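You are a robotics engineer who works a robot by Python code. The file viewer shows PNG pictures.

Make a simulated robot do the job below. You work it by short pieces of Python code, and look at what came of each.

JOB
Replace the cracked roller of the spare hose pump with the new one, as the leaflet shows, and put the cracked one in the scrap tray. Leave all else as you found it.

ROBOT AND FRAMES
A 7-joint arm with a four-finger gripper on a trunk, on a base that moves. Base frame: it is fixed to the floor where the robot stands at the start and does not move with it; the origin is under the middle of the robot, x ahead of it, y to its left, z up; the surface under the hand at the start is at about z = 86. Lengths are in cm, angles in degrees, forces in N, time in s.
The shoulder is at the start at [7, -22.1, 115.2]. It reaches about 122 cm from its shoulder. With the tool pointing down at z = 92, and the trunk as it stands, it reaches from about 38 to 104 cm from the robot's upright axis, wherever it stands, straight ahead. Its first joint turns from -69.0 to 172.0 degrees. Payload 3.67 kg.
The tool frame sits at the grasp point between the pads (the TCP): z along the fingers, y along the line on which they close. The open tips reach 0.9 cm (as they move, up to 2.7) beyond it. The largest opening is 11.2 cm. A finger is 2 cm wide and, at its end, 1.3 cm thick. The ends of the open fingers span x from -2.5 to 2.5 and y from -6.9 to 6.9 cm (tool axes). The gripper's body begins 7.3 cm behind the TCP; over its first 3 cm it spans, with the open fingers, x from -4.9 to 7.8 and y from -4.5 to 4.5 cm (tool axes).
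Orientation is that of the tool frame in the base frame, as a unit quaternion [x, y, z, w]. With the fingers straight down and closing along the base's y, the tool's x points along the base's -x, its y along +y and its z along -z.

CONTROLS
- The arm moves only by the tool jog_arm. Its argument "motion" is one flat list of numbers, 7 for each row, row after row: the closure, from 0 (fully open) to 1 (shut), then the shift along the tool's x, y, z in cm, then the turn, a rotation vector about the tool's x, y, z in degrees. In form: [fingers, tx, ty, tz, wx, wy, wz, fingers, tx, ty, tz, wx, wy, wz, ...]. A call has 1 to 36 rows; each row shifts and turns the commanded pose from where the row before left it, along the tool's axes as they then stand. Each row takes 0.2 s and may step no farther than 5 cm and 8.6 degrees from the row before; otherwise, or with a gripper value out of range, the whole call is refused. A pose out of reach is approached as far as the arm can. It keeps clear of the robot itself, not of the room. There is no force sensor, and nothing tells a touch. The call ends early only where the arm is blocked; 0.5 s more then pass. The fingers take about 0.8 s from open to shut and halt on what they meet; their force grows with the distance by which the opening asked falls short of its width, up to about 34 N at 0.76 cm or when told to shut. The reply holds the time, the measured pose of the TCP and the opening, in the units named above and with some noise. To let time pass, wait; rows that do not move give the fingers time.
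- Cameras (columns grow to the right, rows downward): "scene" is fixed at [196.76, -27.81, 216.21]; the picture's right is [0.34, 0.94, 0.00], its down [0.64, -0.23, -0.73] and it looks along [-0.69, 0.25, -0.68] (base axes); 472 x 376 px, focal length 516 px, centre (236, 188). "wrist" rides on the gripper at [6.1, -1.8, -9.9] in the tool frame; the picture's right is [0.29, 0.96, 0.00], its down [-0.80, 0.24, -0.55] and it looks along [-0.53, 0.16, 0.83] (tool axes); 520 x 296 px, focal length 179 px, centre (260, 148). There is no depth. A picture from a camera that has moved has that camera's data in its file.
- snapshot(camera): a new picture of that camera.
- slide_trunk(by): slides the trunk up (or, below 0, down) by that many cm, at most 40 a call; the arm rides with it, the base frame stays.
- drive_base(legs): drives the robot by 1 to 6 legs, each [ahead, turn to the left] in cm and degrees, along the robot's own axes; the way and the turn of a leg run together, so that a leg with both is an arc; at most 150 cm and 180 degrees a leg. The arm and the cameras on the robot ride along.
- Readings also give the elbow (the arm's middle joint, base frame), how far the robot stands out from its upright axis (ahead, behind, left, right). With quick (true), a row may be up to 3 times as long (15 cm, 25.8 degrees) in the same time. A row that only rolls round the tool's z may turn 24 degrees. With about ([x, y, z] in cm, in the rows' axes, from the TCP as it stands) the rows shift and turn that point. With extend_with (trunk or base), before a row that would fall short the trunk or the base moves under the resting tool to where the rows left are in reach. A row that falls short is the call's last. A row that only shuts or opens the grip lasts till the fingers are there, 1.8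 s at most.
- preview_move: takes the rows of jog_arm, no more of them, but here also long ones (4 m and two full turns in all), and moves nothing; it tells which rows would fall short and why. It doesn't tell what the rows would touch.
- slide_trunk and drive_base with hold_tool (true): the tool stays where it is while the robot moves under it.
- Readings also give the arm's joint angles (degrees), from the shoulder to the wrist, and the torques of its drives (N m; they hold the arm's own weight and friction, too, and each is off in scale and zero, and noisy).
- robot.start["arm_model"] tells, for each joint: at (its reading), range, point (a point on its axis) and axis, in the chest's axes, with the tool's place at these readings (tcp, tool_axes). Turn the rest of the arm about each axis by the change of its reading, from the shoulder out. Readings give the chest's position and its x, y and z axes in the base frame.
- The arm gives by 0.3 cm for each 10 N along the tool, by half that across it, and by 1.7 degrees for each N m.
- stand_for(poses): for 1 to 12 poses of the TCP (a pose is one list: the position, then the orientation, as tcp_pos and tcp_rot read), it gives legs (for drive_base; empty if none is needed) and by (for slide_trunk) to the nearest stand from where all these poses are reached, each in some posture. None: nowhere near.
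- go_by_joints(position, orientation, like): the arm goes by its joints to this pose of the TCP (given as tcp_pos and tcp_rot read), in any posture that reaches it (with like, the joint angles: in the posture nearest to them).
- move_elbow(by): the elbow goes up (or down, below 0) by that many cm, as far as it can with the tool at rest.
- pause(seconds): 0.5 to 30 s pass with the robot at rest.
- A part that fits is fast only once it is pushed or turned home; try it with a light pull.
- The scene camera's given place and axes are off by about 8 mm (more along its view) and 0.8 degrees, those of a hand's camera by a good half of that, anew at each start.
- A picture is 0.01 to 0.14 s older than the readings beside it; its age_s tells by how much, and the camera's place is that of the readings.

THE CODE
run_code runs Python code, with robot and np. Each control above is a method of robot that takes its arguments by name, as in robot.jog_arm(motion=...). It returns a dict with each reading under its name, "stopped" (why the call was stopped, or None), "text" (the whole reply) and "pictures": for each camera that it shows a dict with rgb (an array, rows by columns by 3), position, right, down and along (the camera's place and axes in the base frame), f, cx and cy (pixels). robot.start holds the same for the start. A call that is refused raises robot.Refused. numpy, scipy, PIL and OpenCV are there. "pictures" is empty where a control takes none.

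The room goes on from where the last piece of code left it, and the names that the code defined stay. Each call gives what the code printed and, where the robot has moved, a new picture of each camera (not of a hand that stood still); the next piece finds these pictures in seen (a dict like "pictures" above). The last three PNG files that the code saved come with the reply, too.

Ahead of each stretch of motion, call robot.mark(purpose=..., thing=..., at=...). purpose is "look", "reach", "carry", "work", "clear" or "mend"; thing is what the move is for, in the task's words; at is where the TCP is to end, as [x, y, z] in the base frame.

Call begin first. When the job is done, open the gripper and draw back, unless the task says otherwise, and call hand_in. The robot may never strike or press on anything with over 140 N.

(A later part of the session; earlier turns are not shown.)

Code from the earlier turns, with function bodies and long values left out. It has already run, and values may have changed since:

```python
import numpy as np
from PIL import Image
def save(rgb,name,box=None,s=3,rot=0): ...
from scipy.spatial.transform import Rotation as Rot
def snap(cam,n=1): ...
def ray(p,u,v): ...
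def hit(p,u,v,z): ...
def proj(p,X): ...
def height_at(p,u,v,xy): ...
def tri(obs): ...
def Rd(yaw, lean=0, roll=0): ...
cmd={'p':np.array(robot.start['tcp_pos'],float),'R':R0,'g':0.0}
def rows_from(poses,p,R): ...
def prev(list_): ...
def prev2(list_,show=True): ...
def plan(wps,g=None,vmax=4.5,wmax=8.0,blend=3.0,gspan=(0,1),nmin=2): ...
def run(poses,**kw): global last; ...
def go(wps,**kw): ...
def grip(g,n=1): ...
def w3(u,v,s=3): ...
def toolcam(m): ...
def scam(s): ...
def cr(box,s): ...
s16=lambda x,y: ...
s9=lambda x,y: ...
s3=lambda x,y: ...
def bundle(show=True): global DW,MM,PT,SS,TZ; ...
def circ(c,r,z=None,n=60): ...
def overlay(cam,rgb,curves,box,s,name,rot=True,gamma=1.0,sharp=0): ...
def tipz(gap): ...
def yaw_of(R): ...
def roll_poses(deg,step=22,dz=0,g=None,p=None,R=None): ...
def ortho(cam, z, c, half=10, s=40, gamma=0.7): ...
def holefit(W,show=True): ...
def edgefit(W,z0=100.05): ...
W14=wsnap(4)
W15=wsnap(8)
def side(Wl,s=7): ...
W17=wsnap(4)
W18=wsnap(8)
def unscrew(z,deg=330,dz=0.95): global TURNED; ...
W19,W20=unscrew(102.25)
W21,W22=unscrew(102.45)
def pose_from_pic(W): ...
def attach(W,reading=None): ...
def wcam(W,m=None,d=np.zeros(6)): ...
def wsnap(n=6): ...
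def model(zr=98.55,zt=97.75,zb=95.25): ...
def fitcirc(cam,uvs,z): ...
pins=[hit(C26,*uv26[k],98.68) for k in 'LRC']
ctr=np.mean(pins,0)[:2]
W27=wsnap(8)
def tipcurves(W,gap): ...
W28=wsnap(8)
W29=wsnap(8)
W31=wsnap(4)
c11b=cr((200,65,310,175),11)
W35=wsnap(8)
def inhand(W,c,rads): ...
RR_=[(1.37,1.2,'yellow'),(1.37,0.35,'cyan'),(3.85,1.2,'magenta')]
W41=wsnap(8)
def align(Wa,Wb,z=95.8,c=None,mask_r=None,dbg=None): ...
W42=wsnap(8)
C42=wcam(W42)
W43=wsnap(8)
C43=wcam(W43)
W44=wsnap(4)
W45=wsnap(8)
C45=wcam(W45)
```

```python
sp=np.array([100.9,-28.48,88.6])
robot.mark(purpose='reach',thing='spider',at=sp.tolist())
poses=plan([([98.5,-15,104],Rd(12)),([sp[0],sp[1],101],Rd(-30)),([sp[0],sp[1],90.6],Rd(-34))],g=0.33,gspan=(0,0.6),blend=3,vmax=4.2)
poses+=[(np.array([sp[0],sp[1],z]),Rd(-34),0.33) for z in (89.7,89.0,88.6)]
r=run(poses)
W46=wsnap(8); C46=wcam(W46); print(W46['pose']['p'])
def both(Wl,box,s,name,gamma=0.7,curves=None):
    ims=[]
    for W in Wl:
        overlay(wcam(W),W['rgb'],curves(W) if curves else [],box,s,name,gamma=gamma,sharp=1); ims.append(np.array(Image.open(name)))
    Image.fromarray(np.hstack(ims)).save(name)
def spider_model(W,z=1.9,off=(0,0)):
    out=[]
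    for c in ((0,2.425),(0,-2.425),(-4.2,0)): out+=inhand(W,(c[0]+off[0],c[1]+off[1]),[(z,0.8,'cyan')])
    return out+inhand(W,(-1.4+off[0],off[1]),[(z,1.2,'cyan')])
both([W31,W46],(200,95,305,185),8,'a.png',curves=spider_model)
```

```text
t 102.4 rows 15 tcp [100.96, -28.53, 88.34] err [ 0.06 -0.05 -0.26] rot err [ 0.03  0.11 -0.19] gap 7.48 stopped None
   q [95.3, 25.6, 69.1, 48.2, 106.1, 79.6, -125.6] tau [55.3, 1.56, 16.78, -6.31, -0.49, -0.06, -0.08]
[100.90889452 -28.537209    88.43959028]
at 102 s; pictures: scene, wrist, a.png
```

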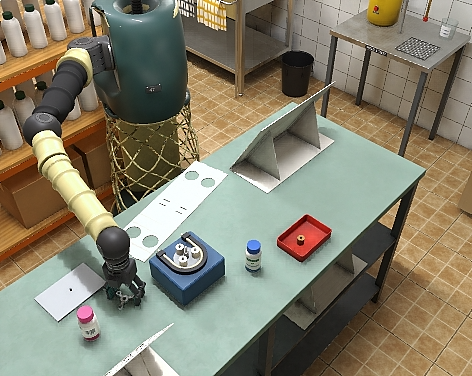

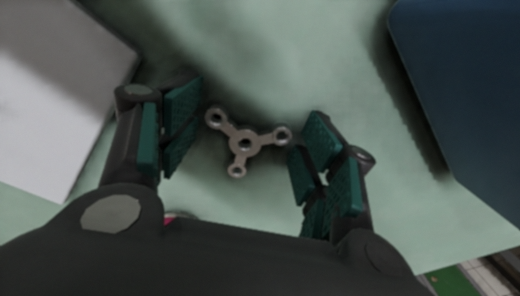

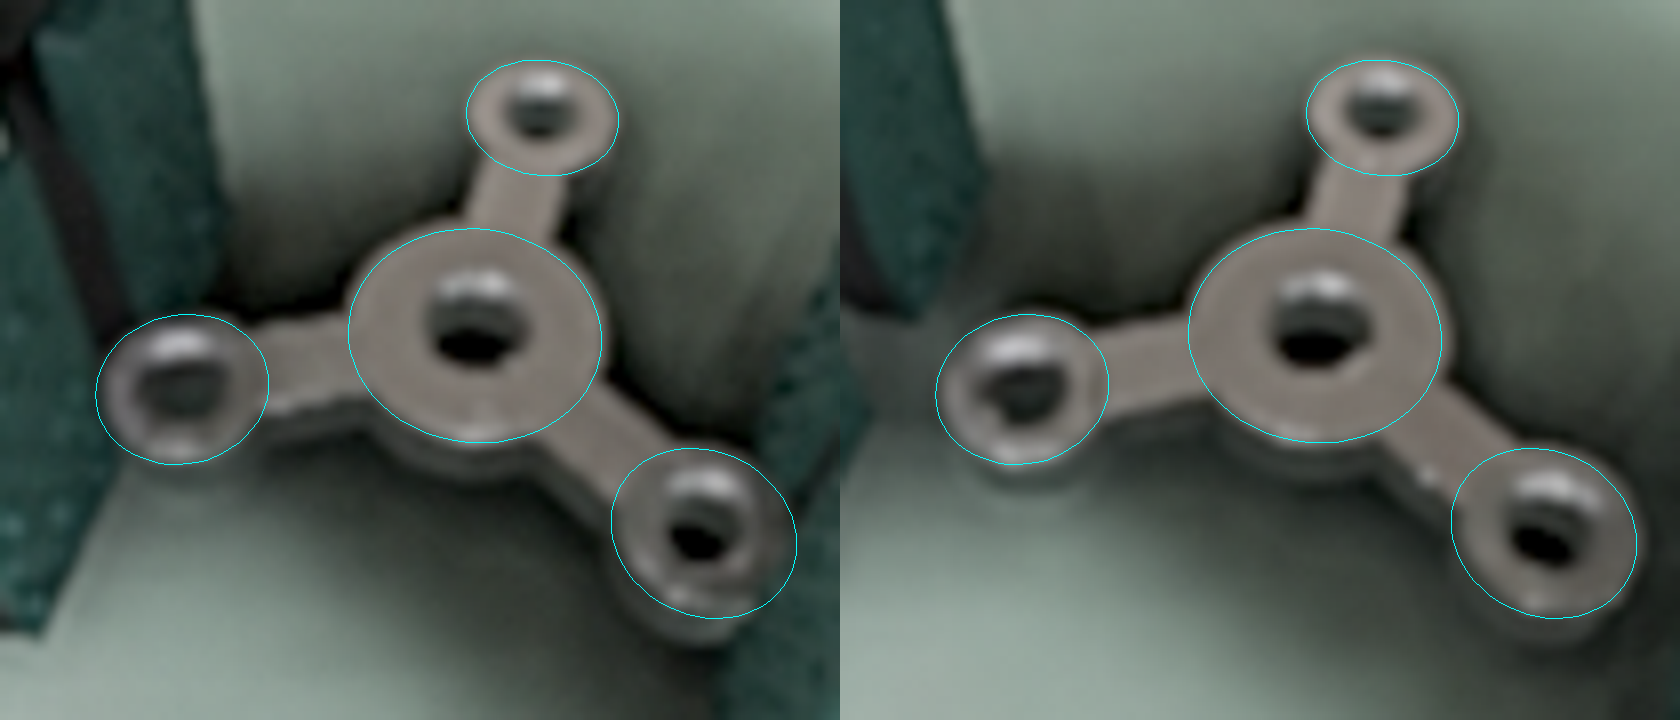

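```python
r=run([(sp+[0,0,0.15],Rd(-34),0.42),(sp+[0,0,0.15],Rd(-34),0.53)])
W47=wsnap(6); print(W47['pose']['p'])
if 5.6<r['finger_gap']<6.2:
    hp=np.array([98.92,-8.28,100.5])
    robot.mark(purpose='carry',thing='spider: back onto the pins and shaft',at=hp.tolist())
    r=go([([sp[0],sp[1],103],Rd(-34)),([99.0,-9.3,105],Rd(-34)),([hp[0],hp[1],103.2],Rd(-34))],blend=3,vmax=4.0)
    W48=wsnap(8); C48=wcam(W48); print(W48['pose']['p'])
    both([W29,W48],(200,70,305,185),8,'a.png',curves=lambda W:spider_model(W)+[(circ(p,0.3,98.68),'red') for p in pins]+[(circ(ctr,4.0,95.45),'lime')])
    both([W28,W47],(200,95,305,185),8,'b.png',curves=spider_model)
```

```text
t 103.3 rows 2 tcp [100.86, -28.39, 88.65] err [-0.04  0.09 -0.1 ] rot err [ 0.03  0.11 -0.19] gap 5.8 stopped None
   q [95.4, 25.7, 69.2, 48.3, 106.2, 79.8, -125.5] tau [56.16, 1.88, 17.13, -5.19, -0.39, -0.41, 0.01]
[100.89057897 -28.37820689  88.69484647]
t 105.9 rows 11 tcp [98.95, -8.45, 103.01] err [ 0.03 -0.17 -0.19] rot err [ 0.03  0.11 -0.19] gap 5.8 stopped None
   q [103.5, 14.8, 72.3, 50.6, 109.2, 87.7, -112.4] tau [54.91, 2.56, 18.14, -5.56, -0.22, -0.13, 0.03]
[ 98.96506799  -8.46991826 103.09583699]
at 106 s; pictures: scene, wrist, a.png, b.png
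```

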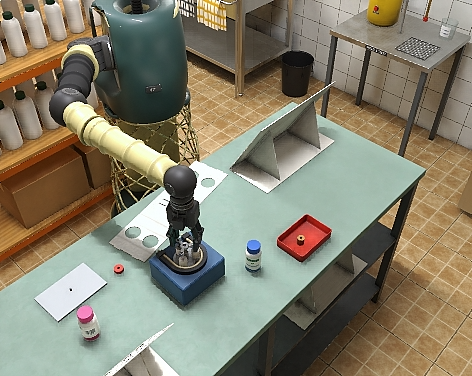

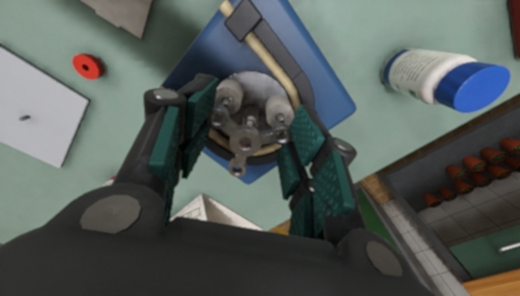

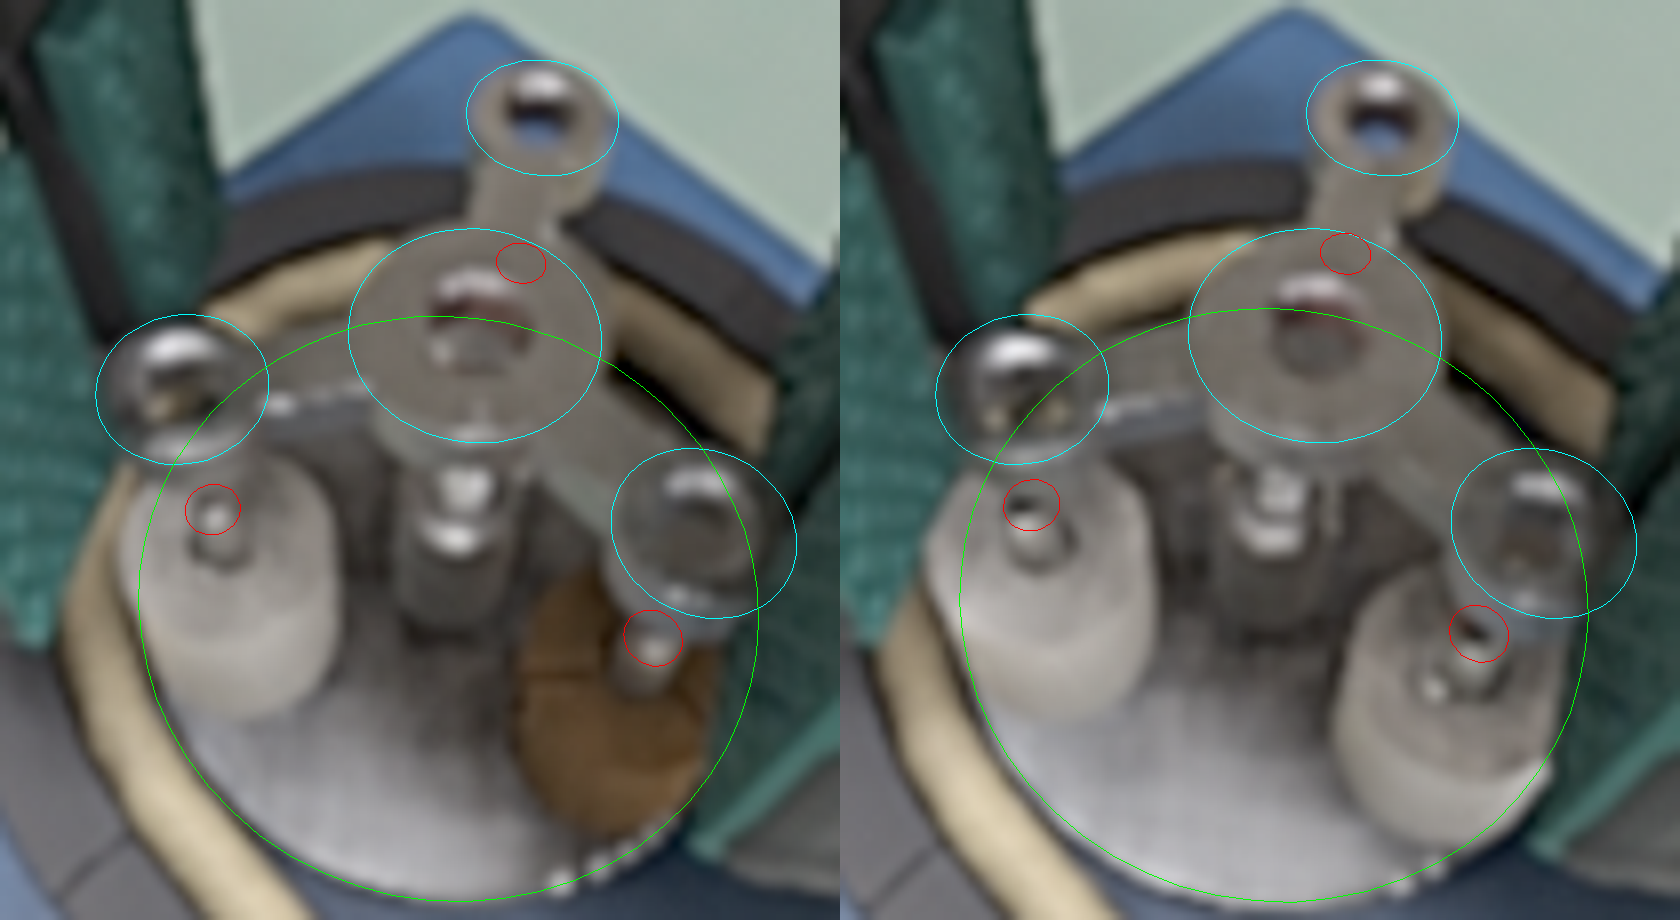

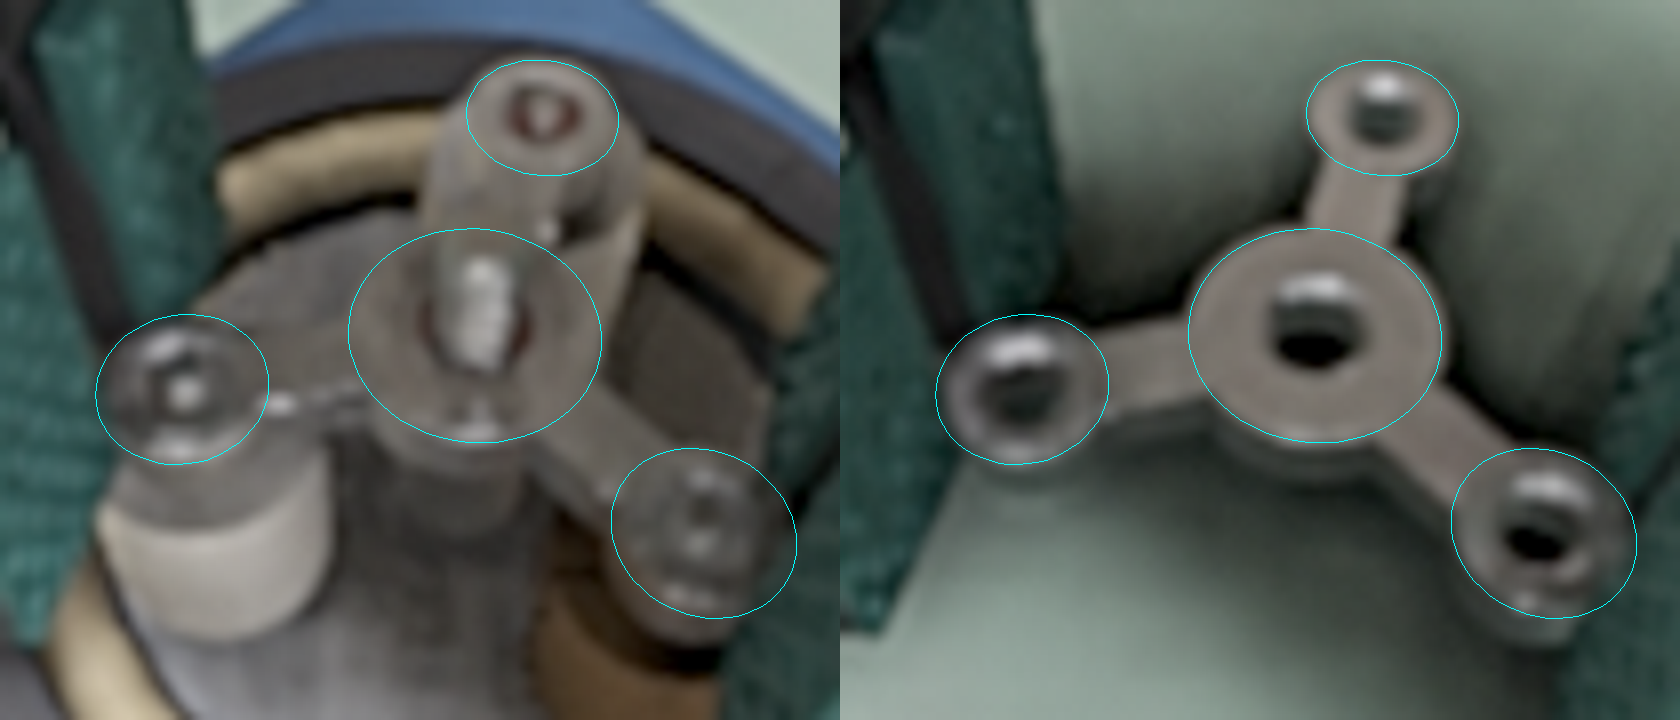

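```python
print('shaft top',height_at(C45,*c11b(706,285),ctr).round(2))
r=run([(np.array([98.90,-8.15,102.95]),Rd(-33.9),0.53),(np.array([98.90,-8.2,102.6]),Rd(-33.9),0.53)])
W49=wsnap(8); print(W49['pose']['p'],yaw_of(W49['pose']['R']))
HIDE2=[(0,205),(130,180),(145,115),(142,88),(180,88),(190,70),(222,70),(225,100),(240,115),(270,115),(290,102),(312,100),(335,135),(360,145),(360,215),(520,270),(520,296),(0,296)]
for W in (W28,W29,W48,W49): W['hide']=HIDE2
print(align(W29,W48),align(W29,W49))
both([W29,W49],(200,70,305,185),8,'a.png',curves=lambda W:spider_model(W)+[(circ(p,0.3,98.68),'red') for p in pins]+[(circ(ctr,4.0,95.45),'lime')])
```

```text
shaft top [100.11  -9.01 100.08]
t 106.7 rows 2 tcp [99.09, -8.27, 102.26] err [ 0.19 -0.07 -0.34] rot err [ 0.03  0.11 -0.29] gap 5.8 stopped None
   q [103.2, 14.6, 72.2, 50.6, 109.0, 87.4, -112.3] tau [54.68, 2.11, 17.43, -6.36, -0.43, -0.15, 0.03]
[ 99.05251371  -8.26255244 102.42588523] -34.13852126219439
(array([-0.036,  0.107,  0.04 ,  0.039]), np.float64(0.029)) (array([-0.035,  0.097,  0.07 , -0.934]), np.float64(0.0256))
at 107 s; pictures: scene, wrist, a.png
```

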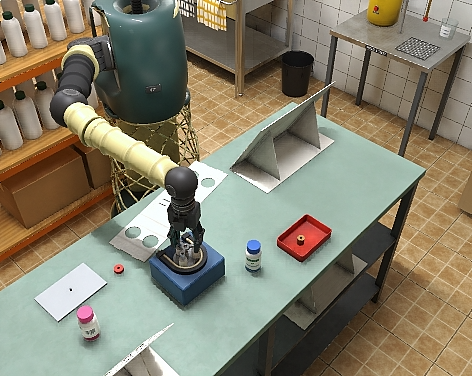

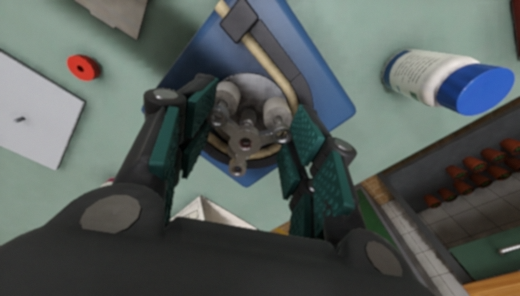

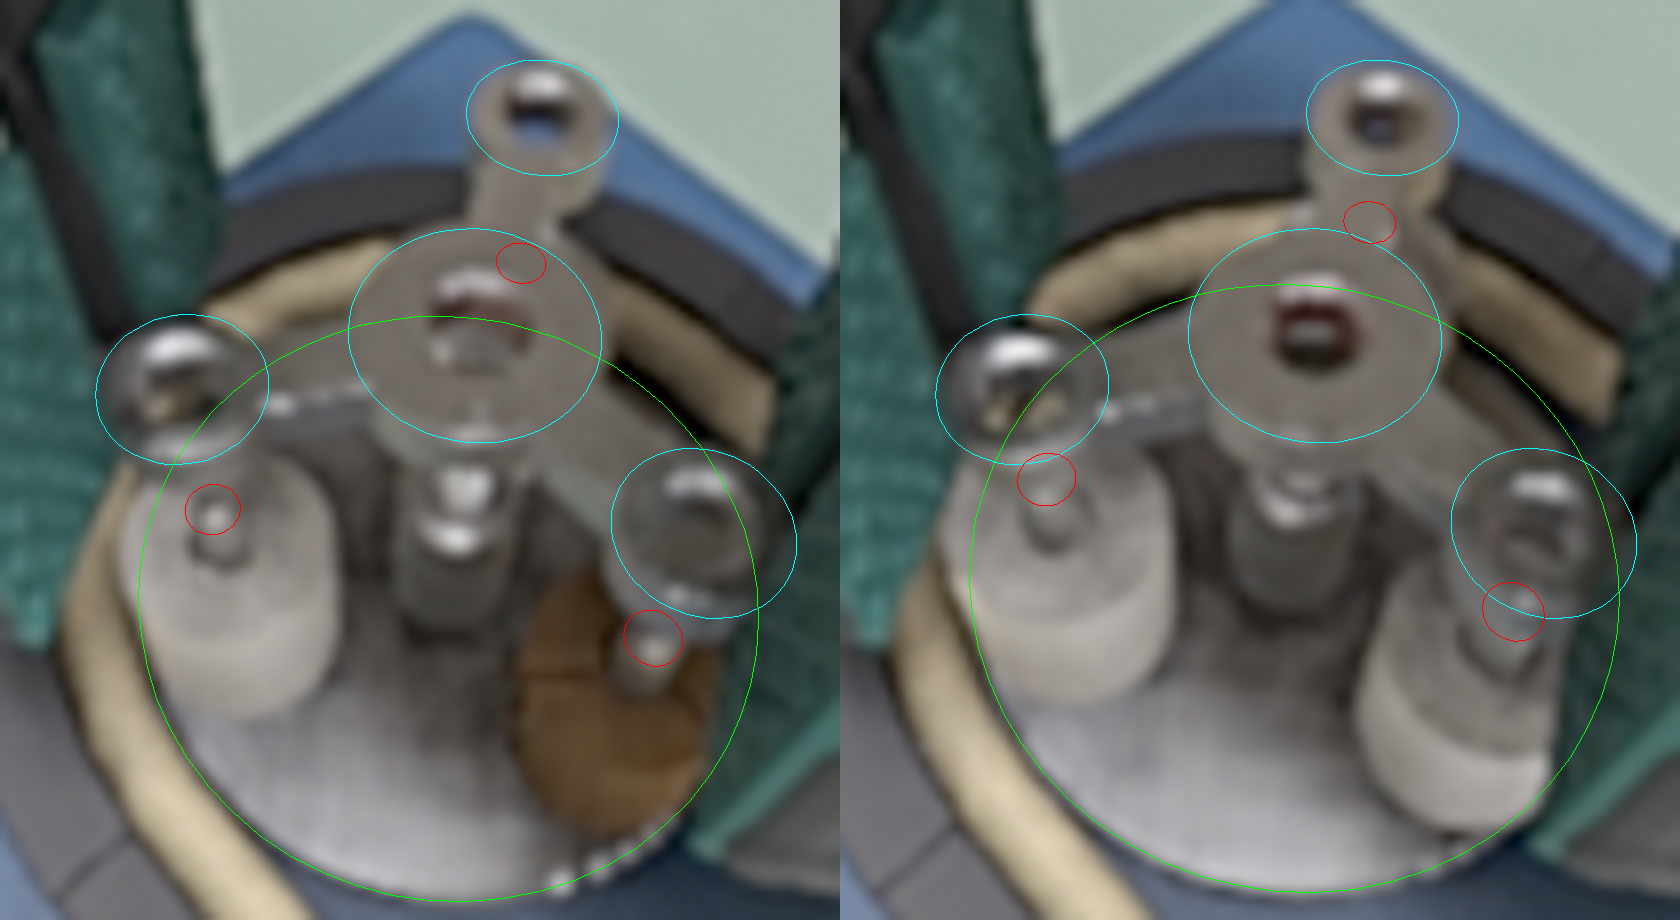

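```python
r=run([(np.array([98.90,-8.18,z]),Rd(-33.9),0.53) for z in (102.2,101.8,101.4,101.05,100.7,100.4,100.3)])
W50=wsnap(8); print(W50['pose']['p'],yaw_of(W50['pose']['R'])); W50['hide']=HIDE2
print(align(W28,W50))
both([W28,W50],(200,85,305,185),8,'a.png')
```

```text
t 108.4 rows 7 tcp [99.01, -8.25, 100.61] err [ 0.11 -0.07  0.31] rot err [-0.03 -0.11 -0.04] gap 5.8 stopped None
   q [102.2, 14.9, 71.9, 51.5, 108.4, 86.0, -112.0] tau [48.04, -0.67, 15.41, -4.88, -0.21, -0.26, -0.14]
[ 98.98207463  -8.25684661 100.62290285] -33.89598532204085
(array([ 0.08 , -0.062,  0.129, -0.159]), np.float64(0.0156))
at 108 s; pictures: scene, wrist, a.png
```

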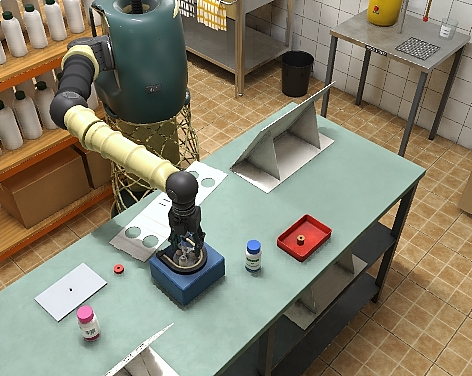

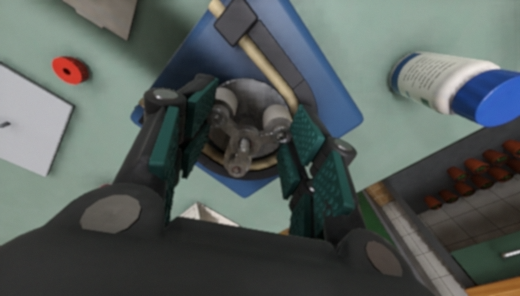

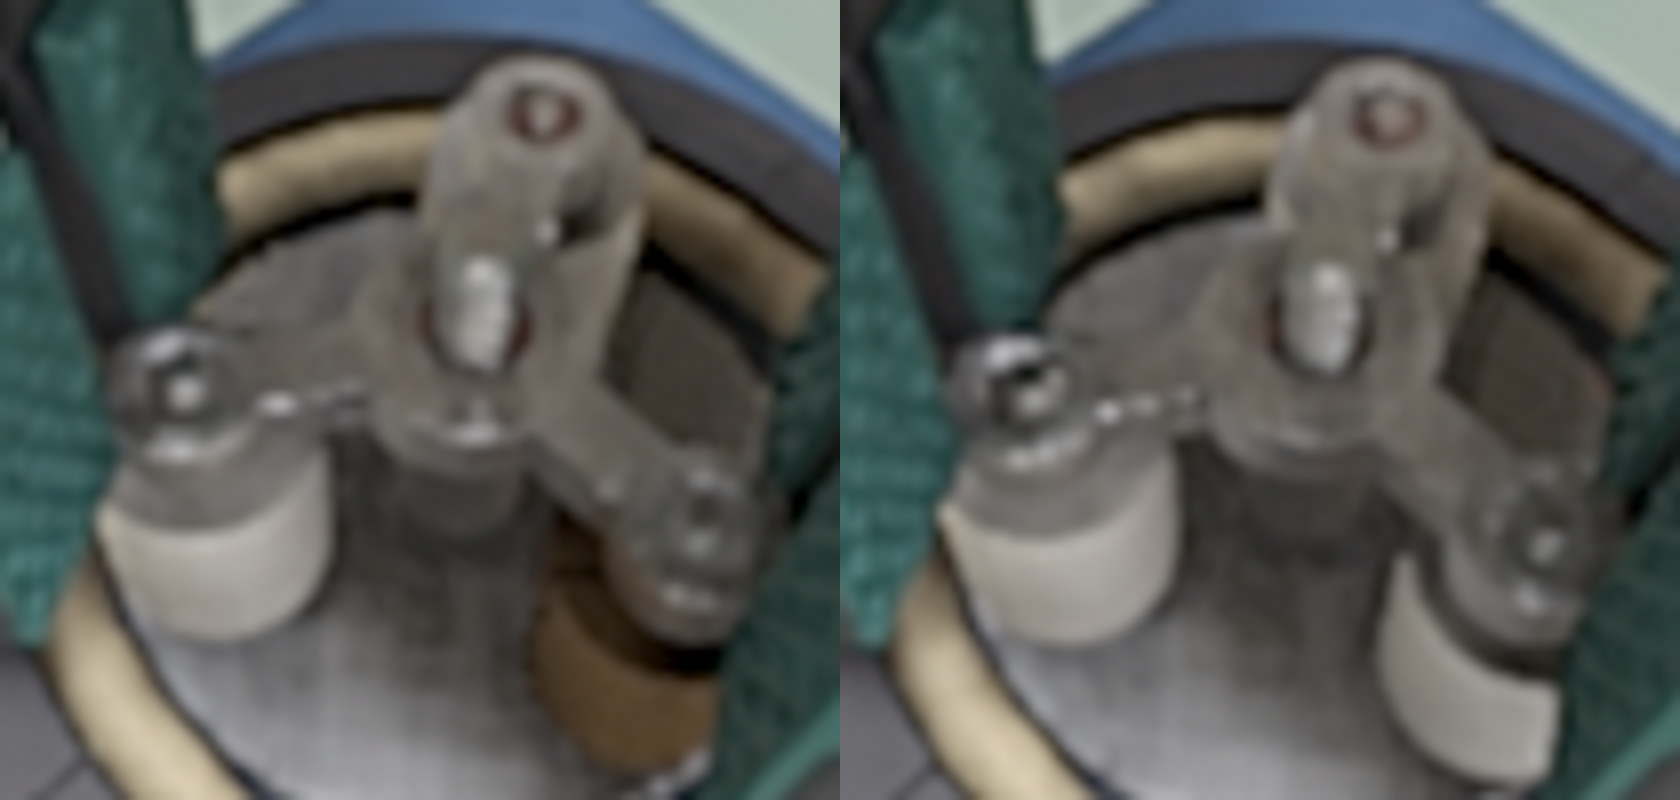

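```python
robot.mark(purpose='clear',thing='spider',at=[98.9,-8.2,104])
r=run([(np.array([98.92,-8.2,100.6]),Rd(-33.9),0.53),(np.array([98.92,-8.2,100.6]),Rd(-33.9),0.34)])
W51=wsnap(6)
both([W27,W51],(200,85,305,185),8,'b.png')
cp=np.array([91.03,-28.98,89.15])
robot.mark(purpose='reach',thing='red nut',at=cp.tolist())
r=go([([98.92,-8.2,105],Rd(-33.9)),([92,-27,104],Rd(-12)),([cp[0],cp[1],92.5],Rd(-10))],g=0.58,gspan=(0.35,0.85),blend=2.5,vmax=4.2)
W52=wsnap(8); C52=wcam(W52); print(W52['pose']['p'])
overlay(C52,W52['rgb'],[(circ(cp,1.5,87.3),'cyan'),(circ(cp,0.35,87.3),'cyan'),(circ(cp,1.5,86.0),'yellow')]+tipcurves(W52,r['finger_gap']),(205,70,305,165),10,'a.png',gamma=0.8,sharp=1)
```

```text
t 109.1 rows 2 tcp [98.89, -8.24, 100.65] err [-0.03 -0.04  0.05] rot err [-0.03 -0.11  0.07] gap 7.39 stopped None
   q [102.4, 15.1, 71.9, 51.8, 108.4, 85.9, -112.0] tau [54.69, 2.14, 18.03, -6.73, -0.18, 0.02, -0.11]
t 112.1 rows 11 tcp [90.95, -29.05, 92.4] err [-0.08 -0.07 -0.1 ] rot err [ 0.23 -0.02  0.02] gap 4.76 stopped None
   q [101.2, 38.6, 69.6, 74.1, 102.4, 79.7, -137.1] tau [49.41, -0.82, 21.85, -4.86, -0.56, -0.04, -0.03]
[ 90.89709276 -29.10653176  92.38881606]
at 112 s; pictures: scene, wrist, b.png, a.png
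```

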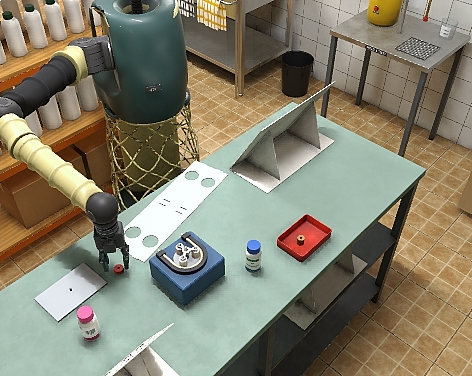

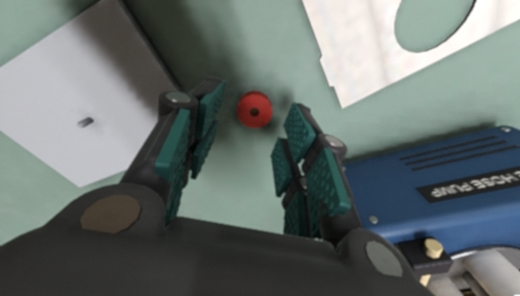

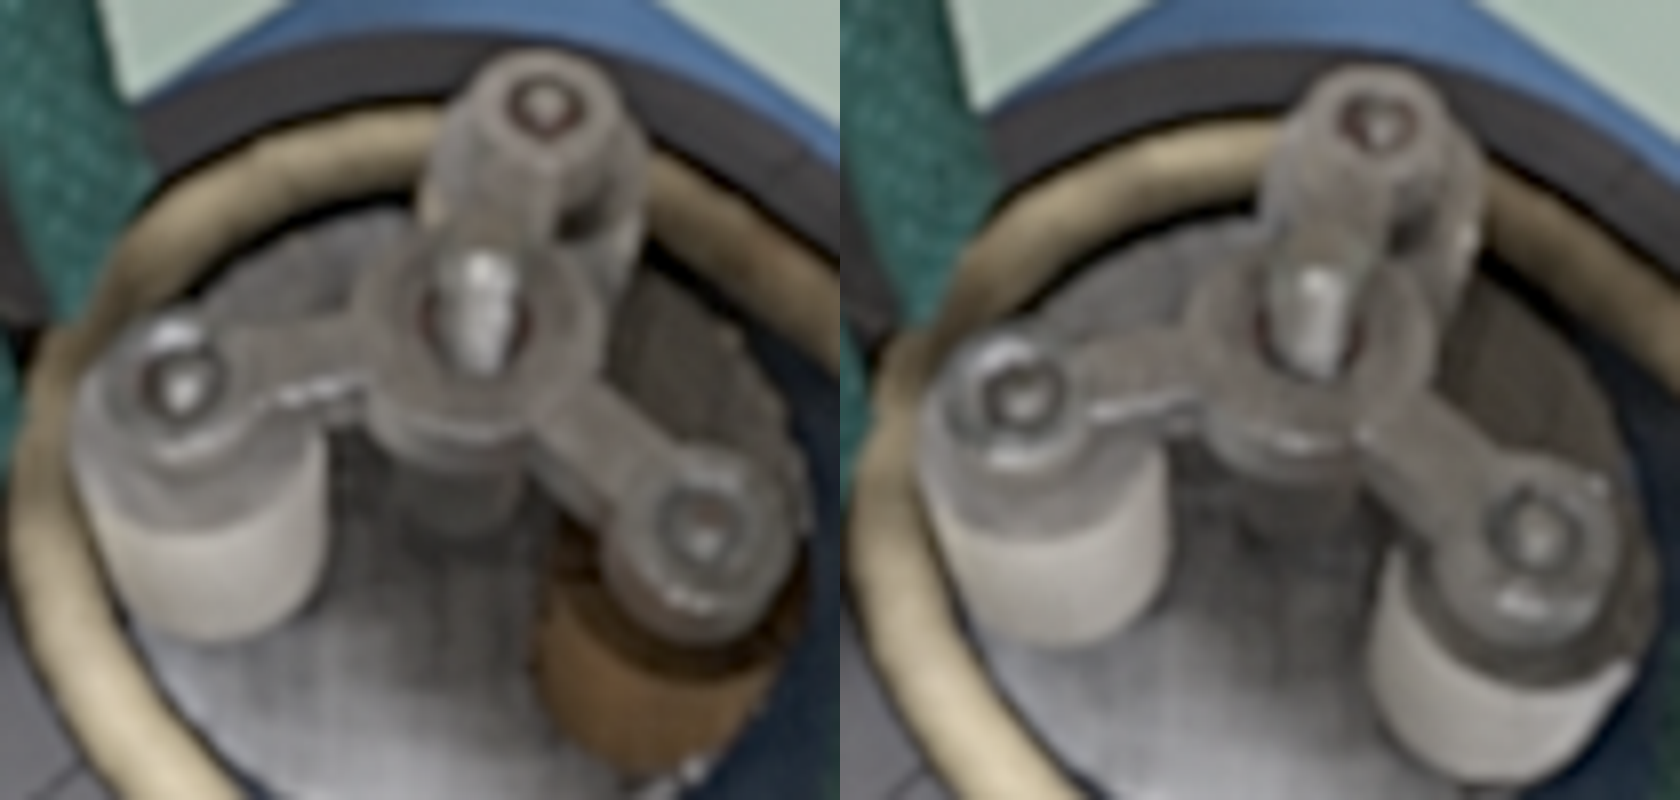

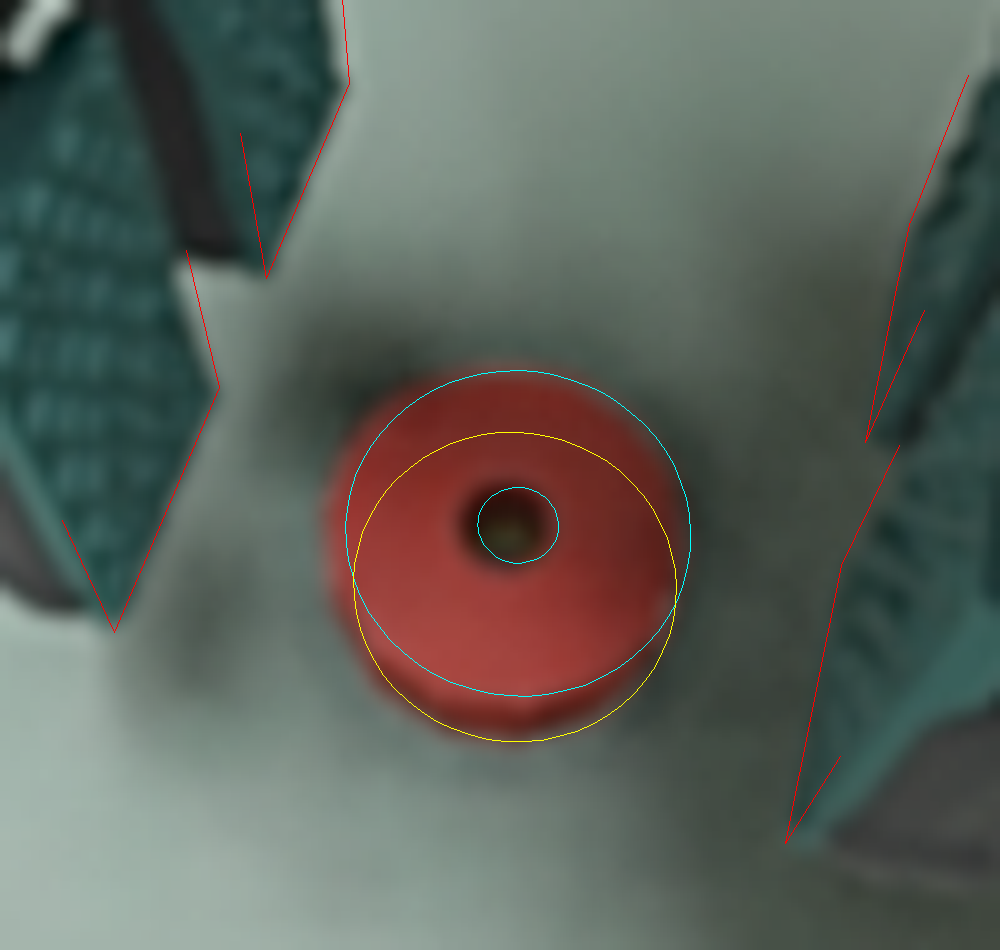

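```python
q=hit(C52,*cr((205,70,305,165),10)(505,527),87.25); print(q)
r=run([(np.array([q[0],q[1],z]),Rd(-10),g) for z,g in ((91.7,0.6),(90.5,0.62),(89.6,0.62),(89.15,0.62))]+[(np.array([q[0],q[1],89.15]),Rd(-10),0.85)])
W53=wsnap(8); print(W53['pose']['p'])
# shaft's place from the seated spider picture
C51=wcam(W51); cc=cr((200,85,305,185),8)
pp=[hit(C51,*cc(u-840,v),98.68) for u,v in ((1022,396),(1381,125),(1533,537))]; print(np.round(pp,2),np.mean(pp,0).round(2))
if 2.6<r['finger_gap']<3.05:
    sh=np.array([100.15,-9.05])
    robot.mark(purpose='carry',thing='red nut: back onto the shaft',at=[sh[0],sh[1],102.5])
    r=go([([q[0],q[1],103],Rd(-8)),([99.6,-10.2,105.6],Rd(15)),([sh[0],sh[1],103.8],Rd(17))],blend=3,vmax=4.0)
    W54=wsnap(8); C54=wcam(W54); print(W54['pose']['p'])
    both([W22,W54],(205,60,305,165),8,'a.png',curves=lambda W:inhand(W,(0,0),[(1.8,1.5,'cyan'),(1.8,0.35,'cyan'),(3.0,1.5,'yellow')])+[(circ(p,0.8,98.68),'red') for p in pins]+[(circ(ctr,4.0,95.45),'lime')])
```

```text
[ 91.01774851 -28.8687432   87.25      ]
t 113.7 rows 5 tcp [91.07, -28.78, 88.97] err [ 0.05  0.09 -0.18] rot err [ 0.34 -0.03  0.02] gap 2.81 stopped None
   q [99.3, 38.1, 69.0, 73.8, 101.8, 77.5, -137.0] tau [48.29, -1.07, 20.66, -4.32, -0.59, 0.13, 0.09]
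[ 91.09766227 -28.89016852  89.03428341]
[[100.23  -6.26  98.68]
 [102.38 -10.62  98.68]
 [ 97.56 -10.24  98.68]] [100.06  -9.04  98.68]
t 116.6 rows 12 tcp [100.01, -8.99, 103.74] err [-0.14  0.06 -0.06] rot err [ 0.03 -0.23  0.02] gap 2.81 stopped None
   q [102.4, 13.9, 74.9, 47.3, 106.9, 89.3, -165.3] tau [56.83, 2.39, 17.2, -6.44, -0.43, -0.12, 0.11]
[100.05358203  -8.95176863 103.70013235]
at 117 s; pictures: scene, wrist, a.png
```

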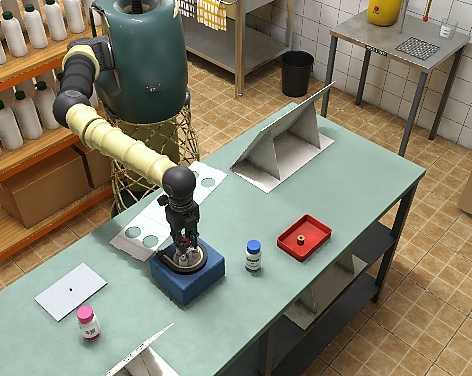

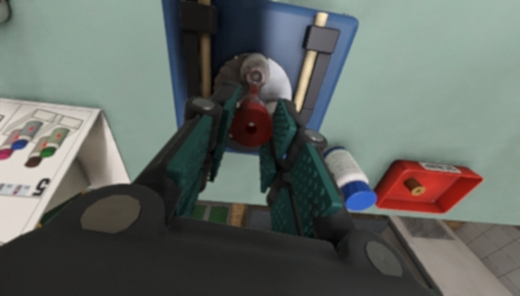

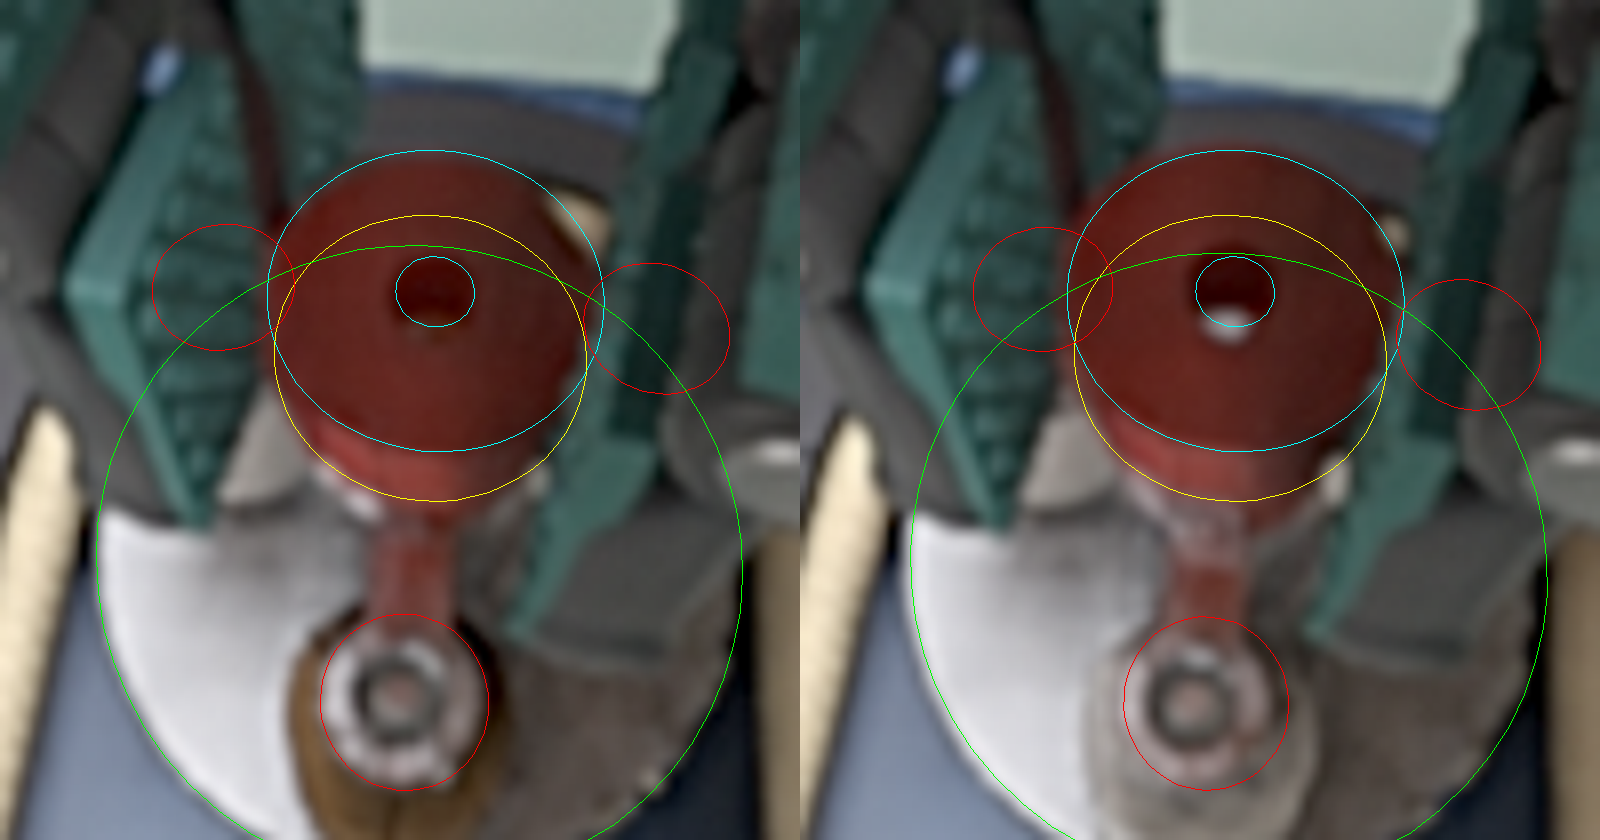

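```python
sh=np.array([100.12,-8.98])
r=run([(np.array([sh[0],sh[1],z]),Rd(17),0.85) for z in (103.4,103.05,102.7,102.4,102.15,102.1)])
W55=wsnap(8); print(W55['pose']['p'])
side([W20,W21,W55])
```

```text
t 117.8 rows 6 tcp [100.28, -9.07, 102.28] err [ 0.16 -0.09  0.18] rot err [ 0.29 -0.42  0.02] gap 2.81 stopped None
   q [101.6, 14.2, 74.8, 47.7, 106.6, 88.2, -165.2] tau [50.69, 2.0, 16.45, -4.37, -0.41, 0.54, -0.03]
[100.23303834  -9.04985973 102.30902153]
at 118 s; pictures: scene, wrist, t.png
```

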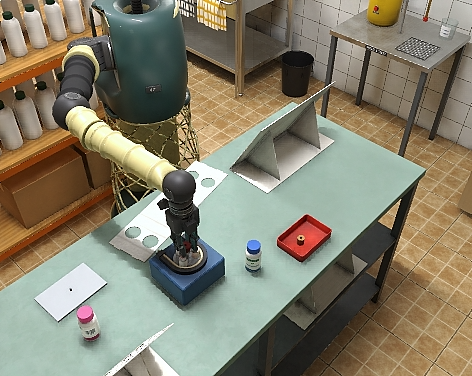

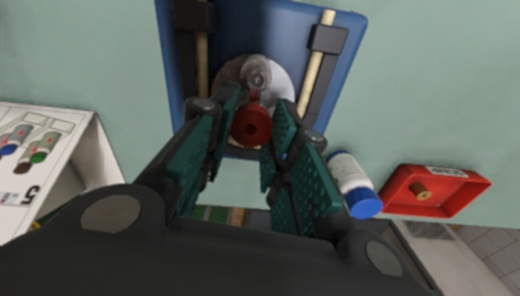

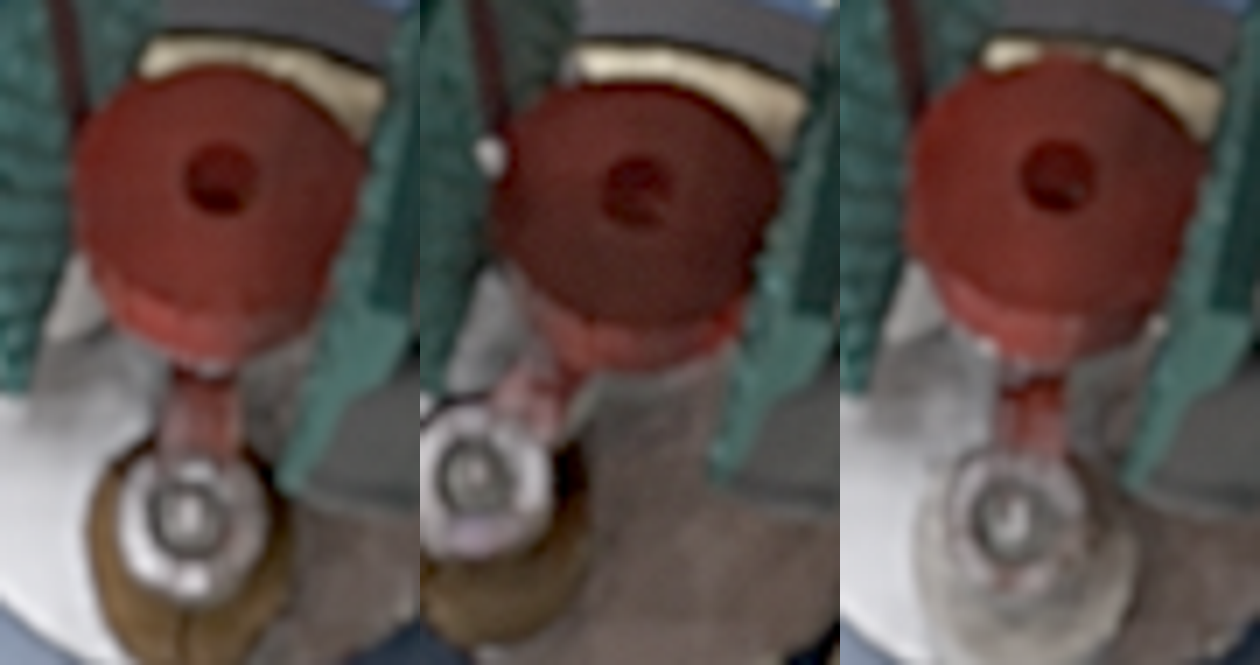

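```python
robot.mark(purpose='work',thing='red nut: screw it down',at=[100.15,-9.0,101.8])
ON=0
r=run(roll_poses(-330,step=23.5,dz=-0.2,p=np.array([100.15,-9.0,102.1])),quick=True); ON+=330
W56=wsnap(8); print(W56['pose']['p'])
side([W17,W19,W21,W56],s=6)
```

```text
t 121.4 rows 16 tcp [100.3, -8.92, 102.08] err [0.15 0.08 0.18] rot err [ 0.15 -0.06 -0.08] gap 2.81 stopped None
   q [110.7, 9.0, 47.8, 47.5, 132.0, 78.5, 159.3] tau [50.52, 3.33, 11.15, -10.18, -0.74, -0.01, -0.12]
[100.2613967   -8.92978346 102.1683082 ]
at 121 s; pictures: scene, wrist, t.png
```

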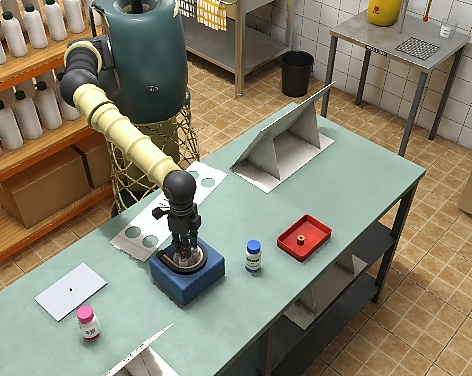

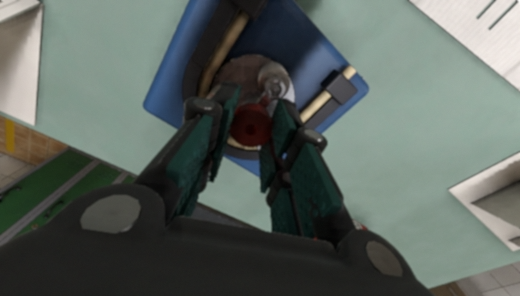

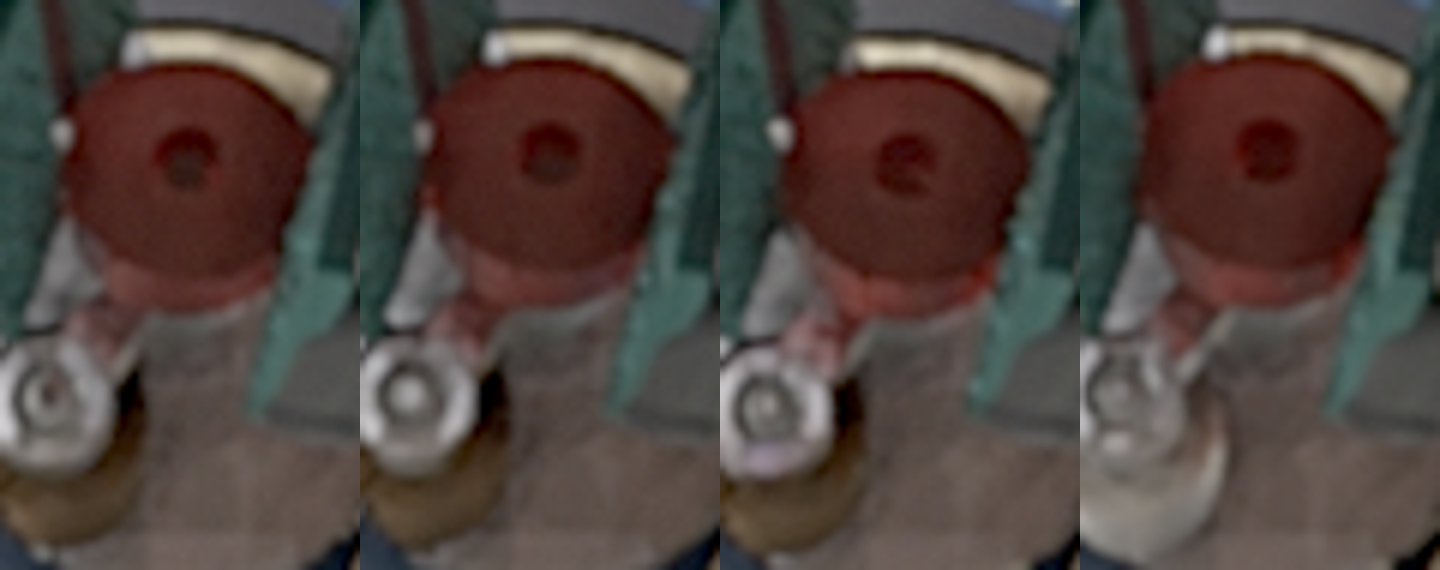

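```python
def rewind(z,deg=330,g=0.85):
    pc=np.array([100.18,-8.98,z])
    return run([(pc,cmd['R'],cmd['g']),(pc,cmd['R'],0.64)]+roll_poses(deg,step=23.5,g=0.64,p=pc)+[(pc,Rot.from_euler('z',deg,degrees=True)*cmd['R'],g)])
r=rewind(102.1); W57=wsnap(8); print(W57['pose']['p'])
r=run(roll_poses(-330,step=23.5,dz=-0.25),quick=True); ON+=330
W58=wsnap(8); print(W58['pose']['p'])
side([W18,W57,W17,W58],s=6)
```

```text
t 126.0 rows 19 tcp [100.25, -8.89, 102.19] err [0.07 0.09 0.09] rot err [ 0.15 -0.21  0.36] gap 2.81 stopped None
   q [100.8, 14.2, 76.7, 47.5, 104.9, 89.0, -165.3] tau [54.01, 3.24, 17.68, -4.19, -0.11, 0.67, 0.05]
[100.29130096  -8.94229634 102.23997773]
t 129.6 rows 16 tcp [100.21, -8.94, 101.96] err [0.03 0.04 0.11] rot err [ 0.3  -0.12  0.18] gap 2.78 stopped None
   q [110.7, 9.1, 48.1, 47.5, 131.7, 78.5, 159.2] tau [50.78, 3.77, 12.61, -11.31, -0.7, 0.35, -0.16]
[100.22477795  -8.97249052 102.06417209]
at 130 s; pictures: scene, wrist, t.png
```

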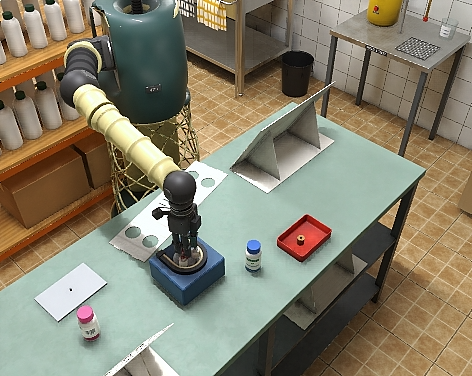

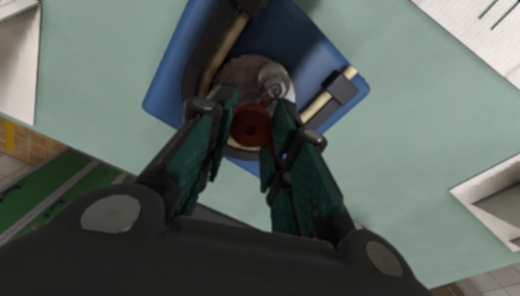

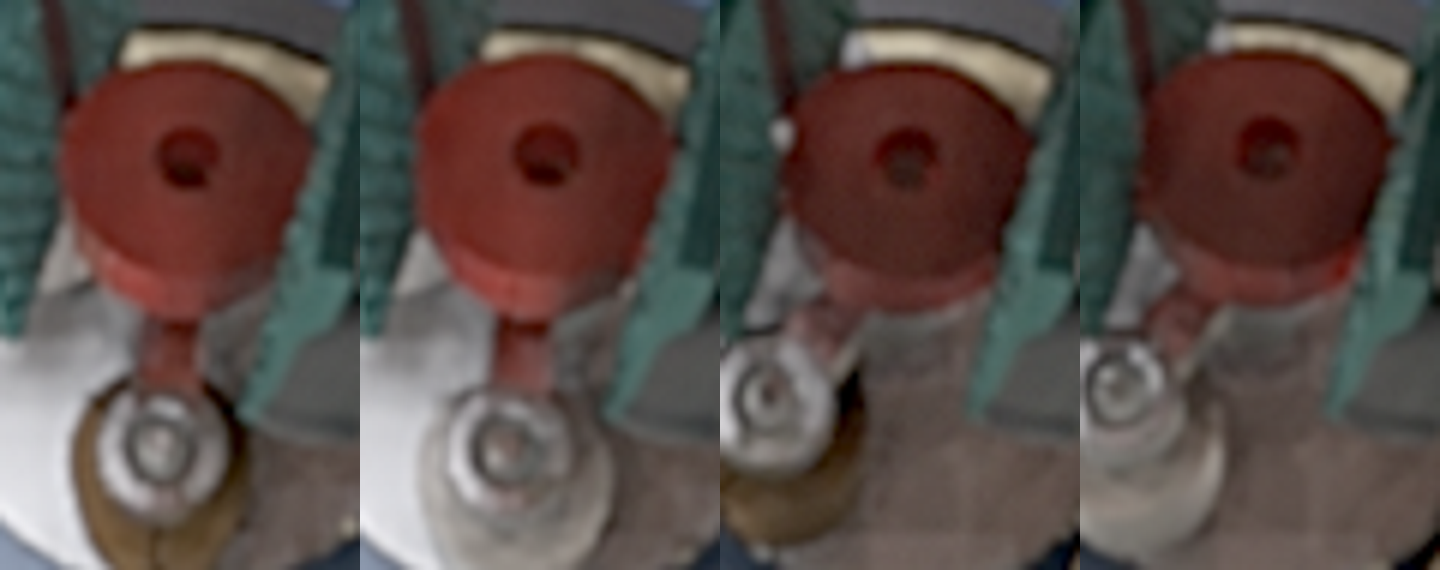

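```python
r=rewind(101.95); W59=wsnap(8); print(W59['pose']['p'])
r=run(roll_poses(-330,step=23.5,dz=-0.22),quick=True); ON+=330
W60=wsnap(8); print(W60['pose']['p'])
side([W15,W59,W14,W60],s=6)
```

```text
t 134.6 rows 19 tcp [100.05, -9.06, 101.93] err [-0.13 -0.08 -0.02] rot err [ 0.19  0.26 -0.2 ] gap 2.75 stopped None
   q [100.6, 14.2, 76.8, 47.4, 104.9, 89.3, -164.9] tau [56.17, 2.65, 17.24, -5.15, -0.32, 0.09, -0.1]
[100.16118402  -9.06571602 101.98239738]
t 138.2 rows 16 tcp [100.23, -9.0, 101.78] err [ 0.05 -0.02  0.05] rot err [0.11 0.05 0.18] gap 2.75 stopped None
   q [110.3, 9.3, 48.7, 47.7, 131.1, 78.6, 159.3] tau [55.02, 2.62, 14.46, -11.61, -0.16, 0.21, 0.0]
[100.20640917  -8.97051689 101.88221656]
at 138 s; pictures: scene, wrist, t.png
```

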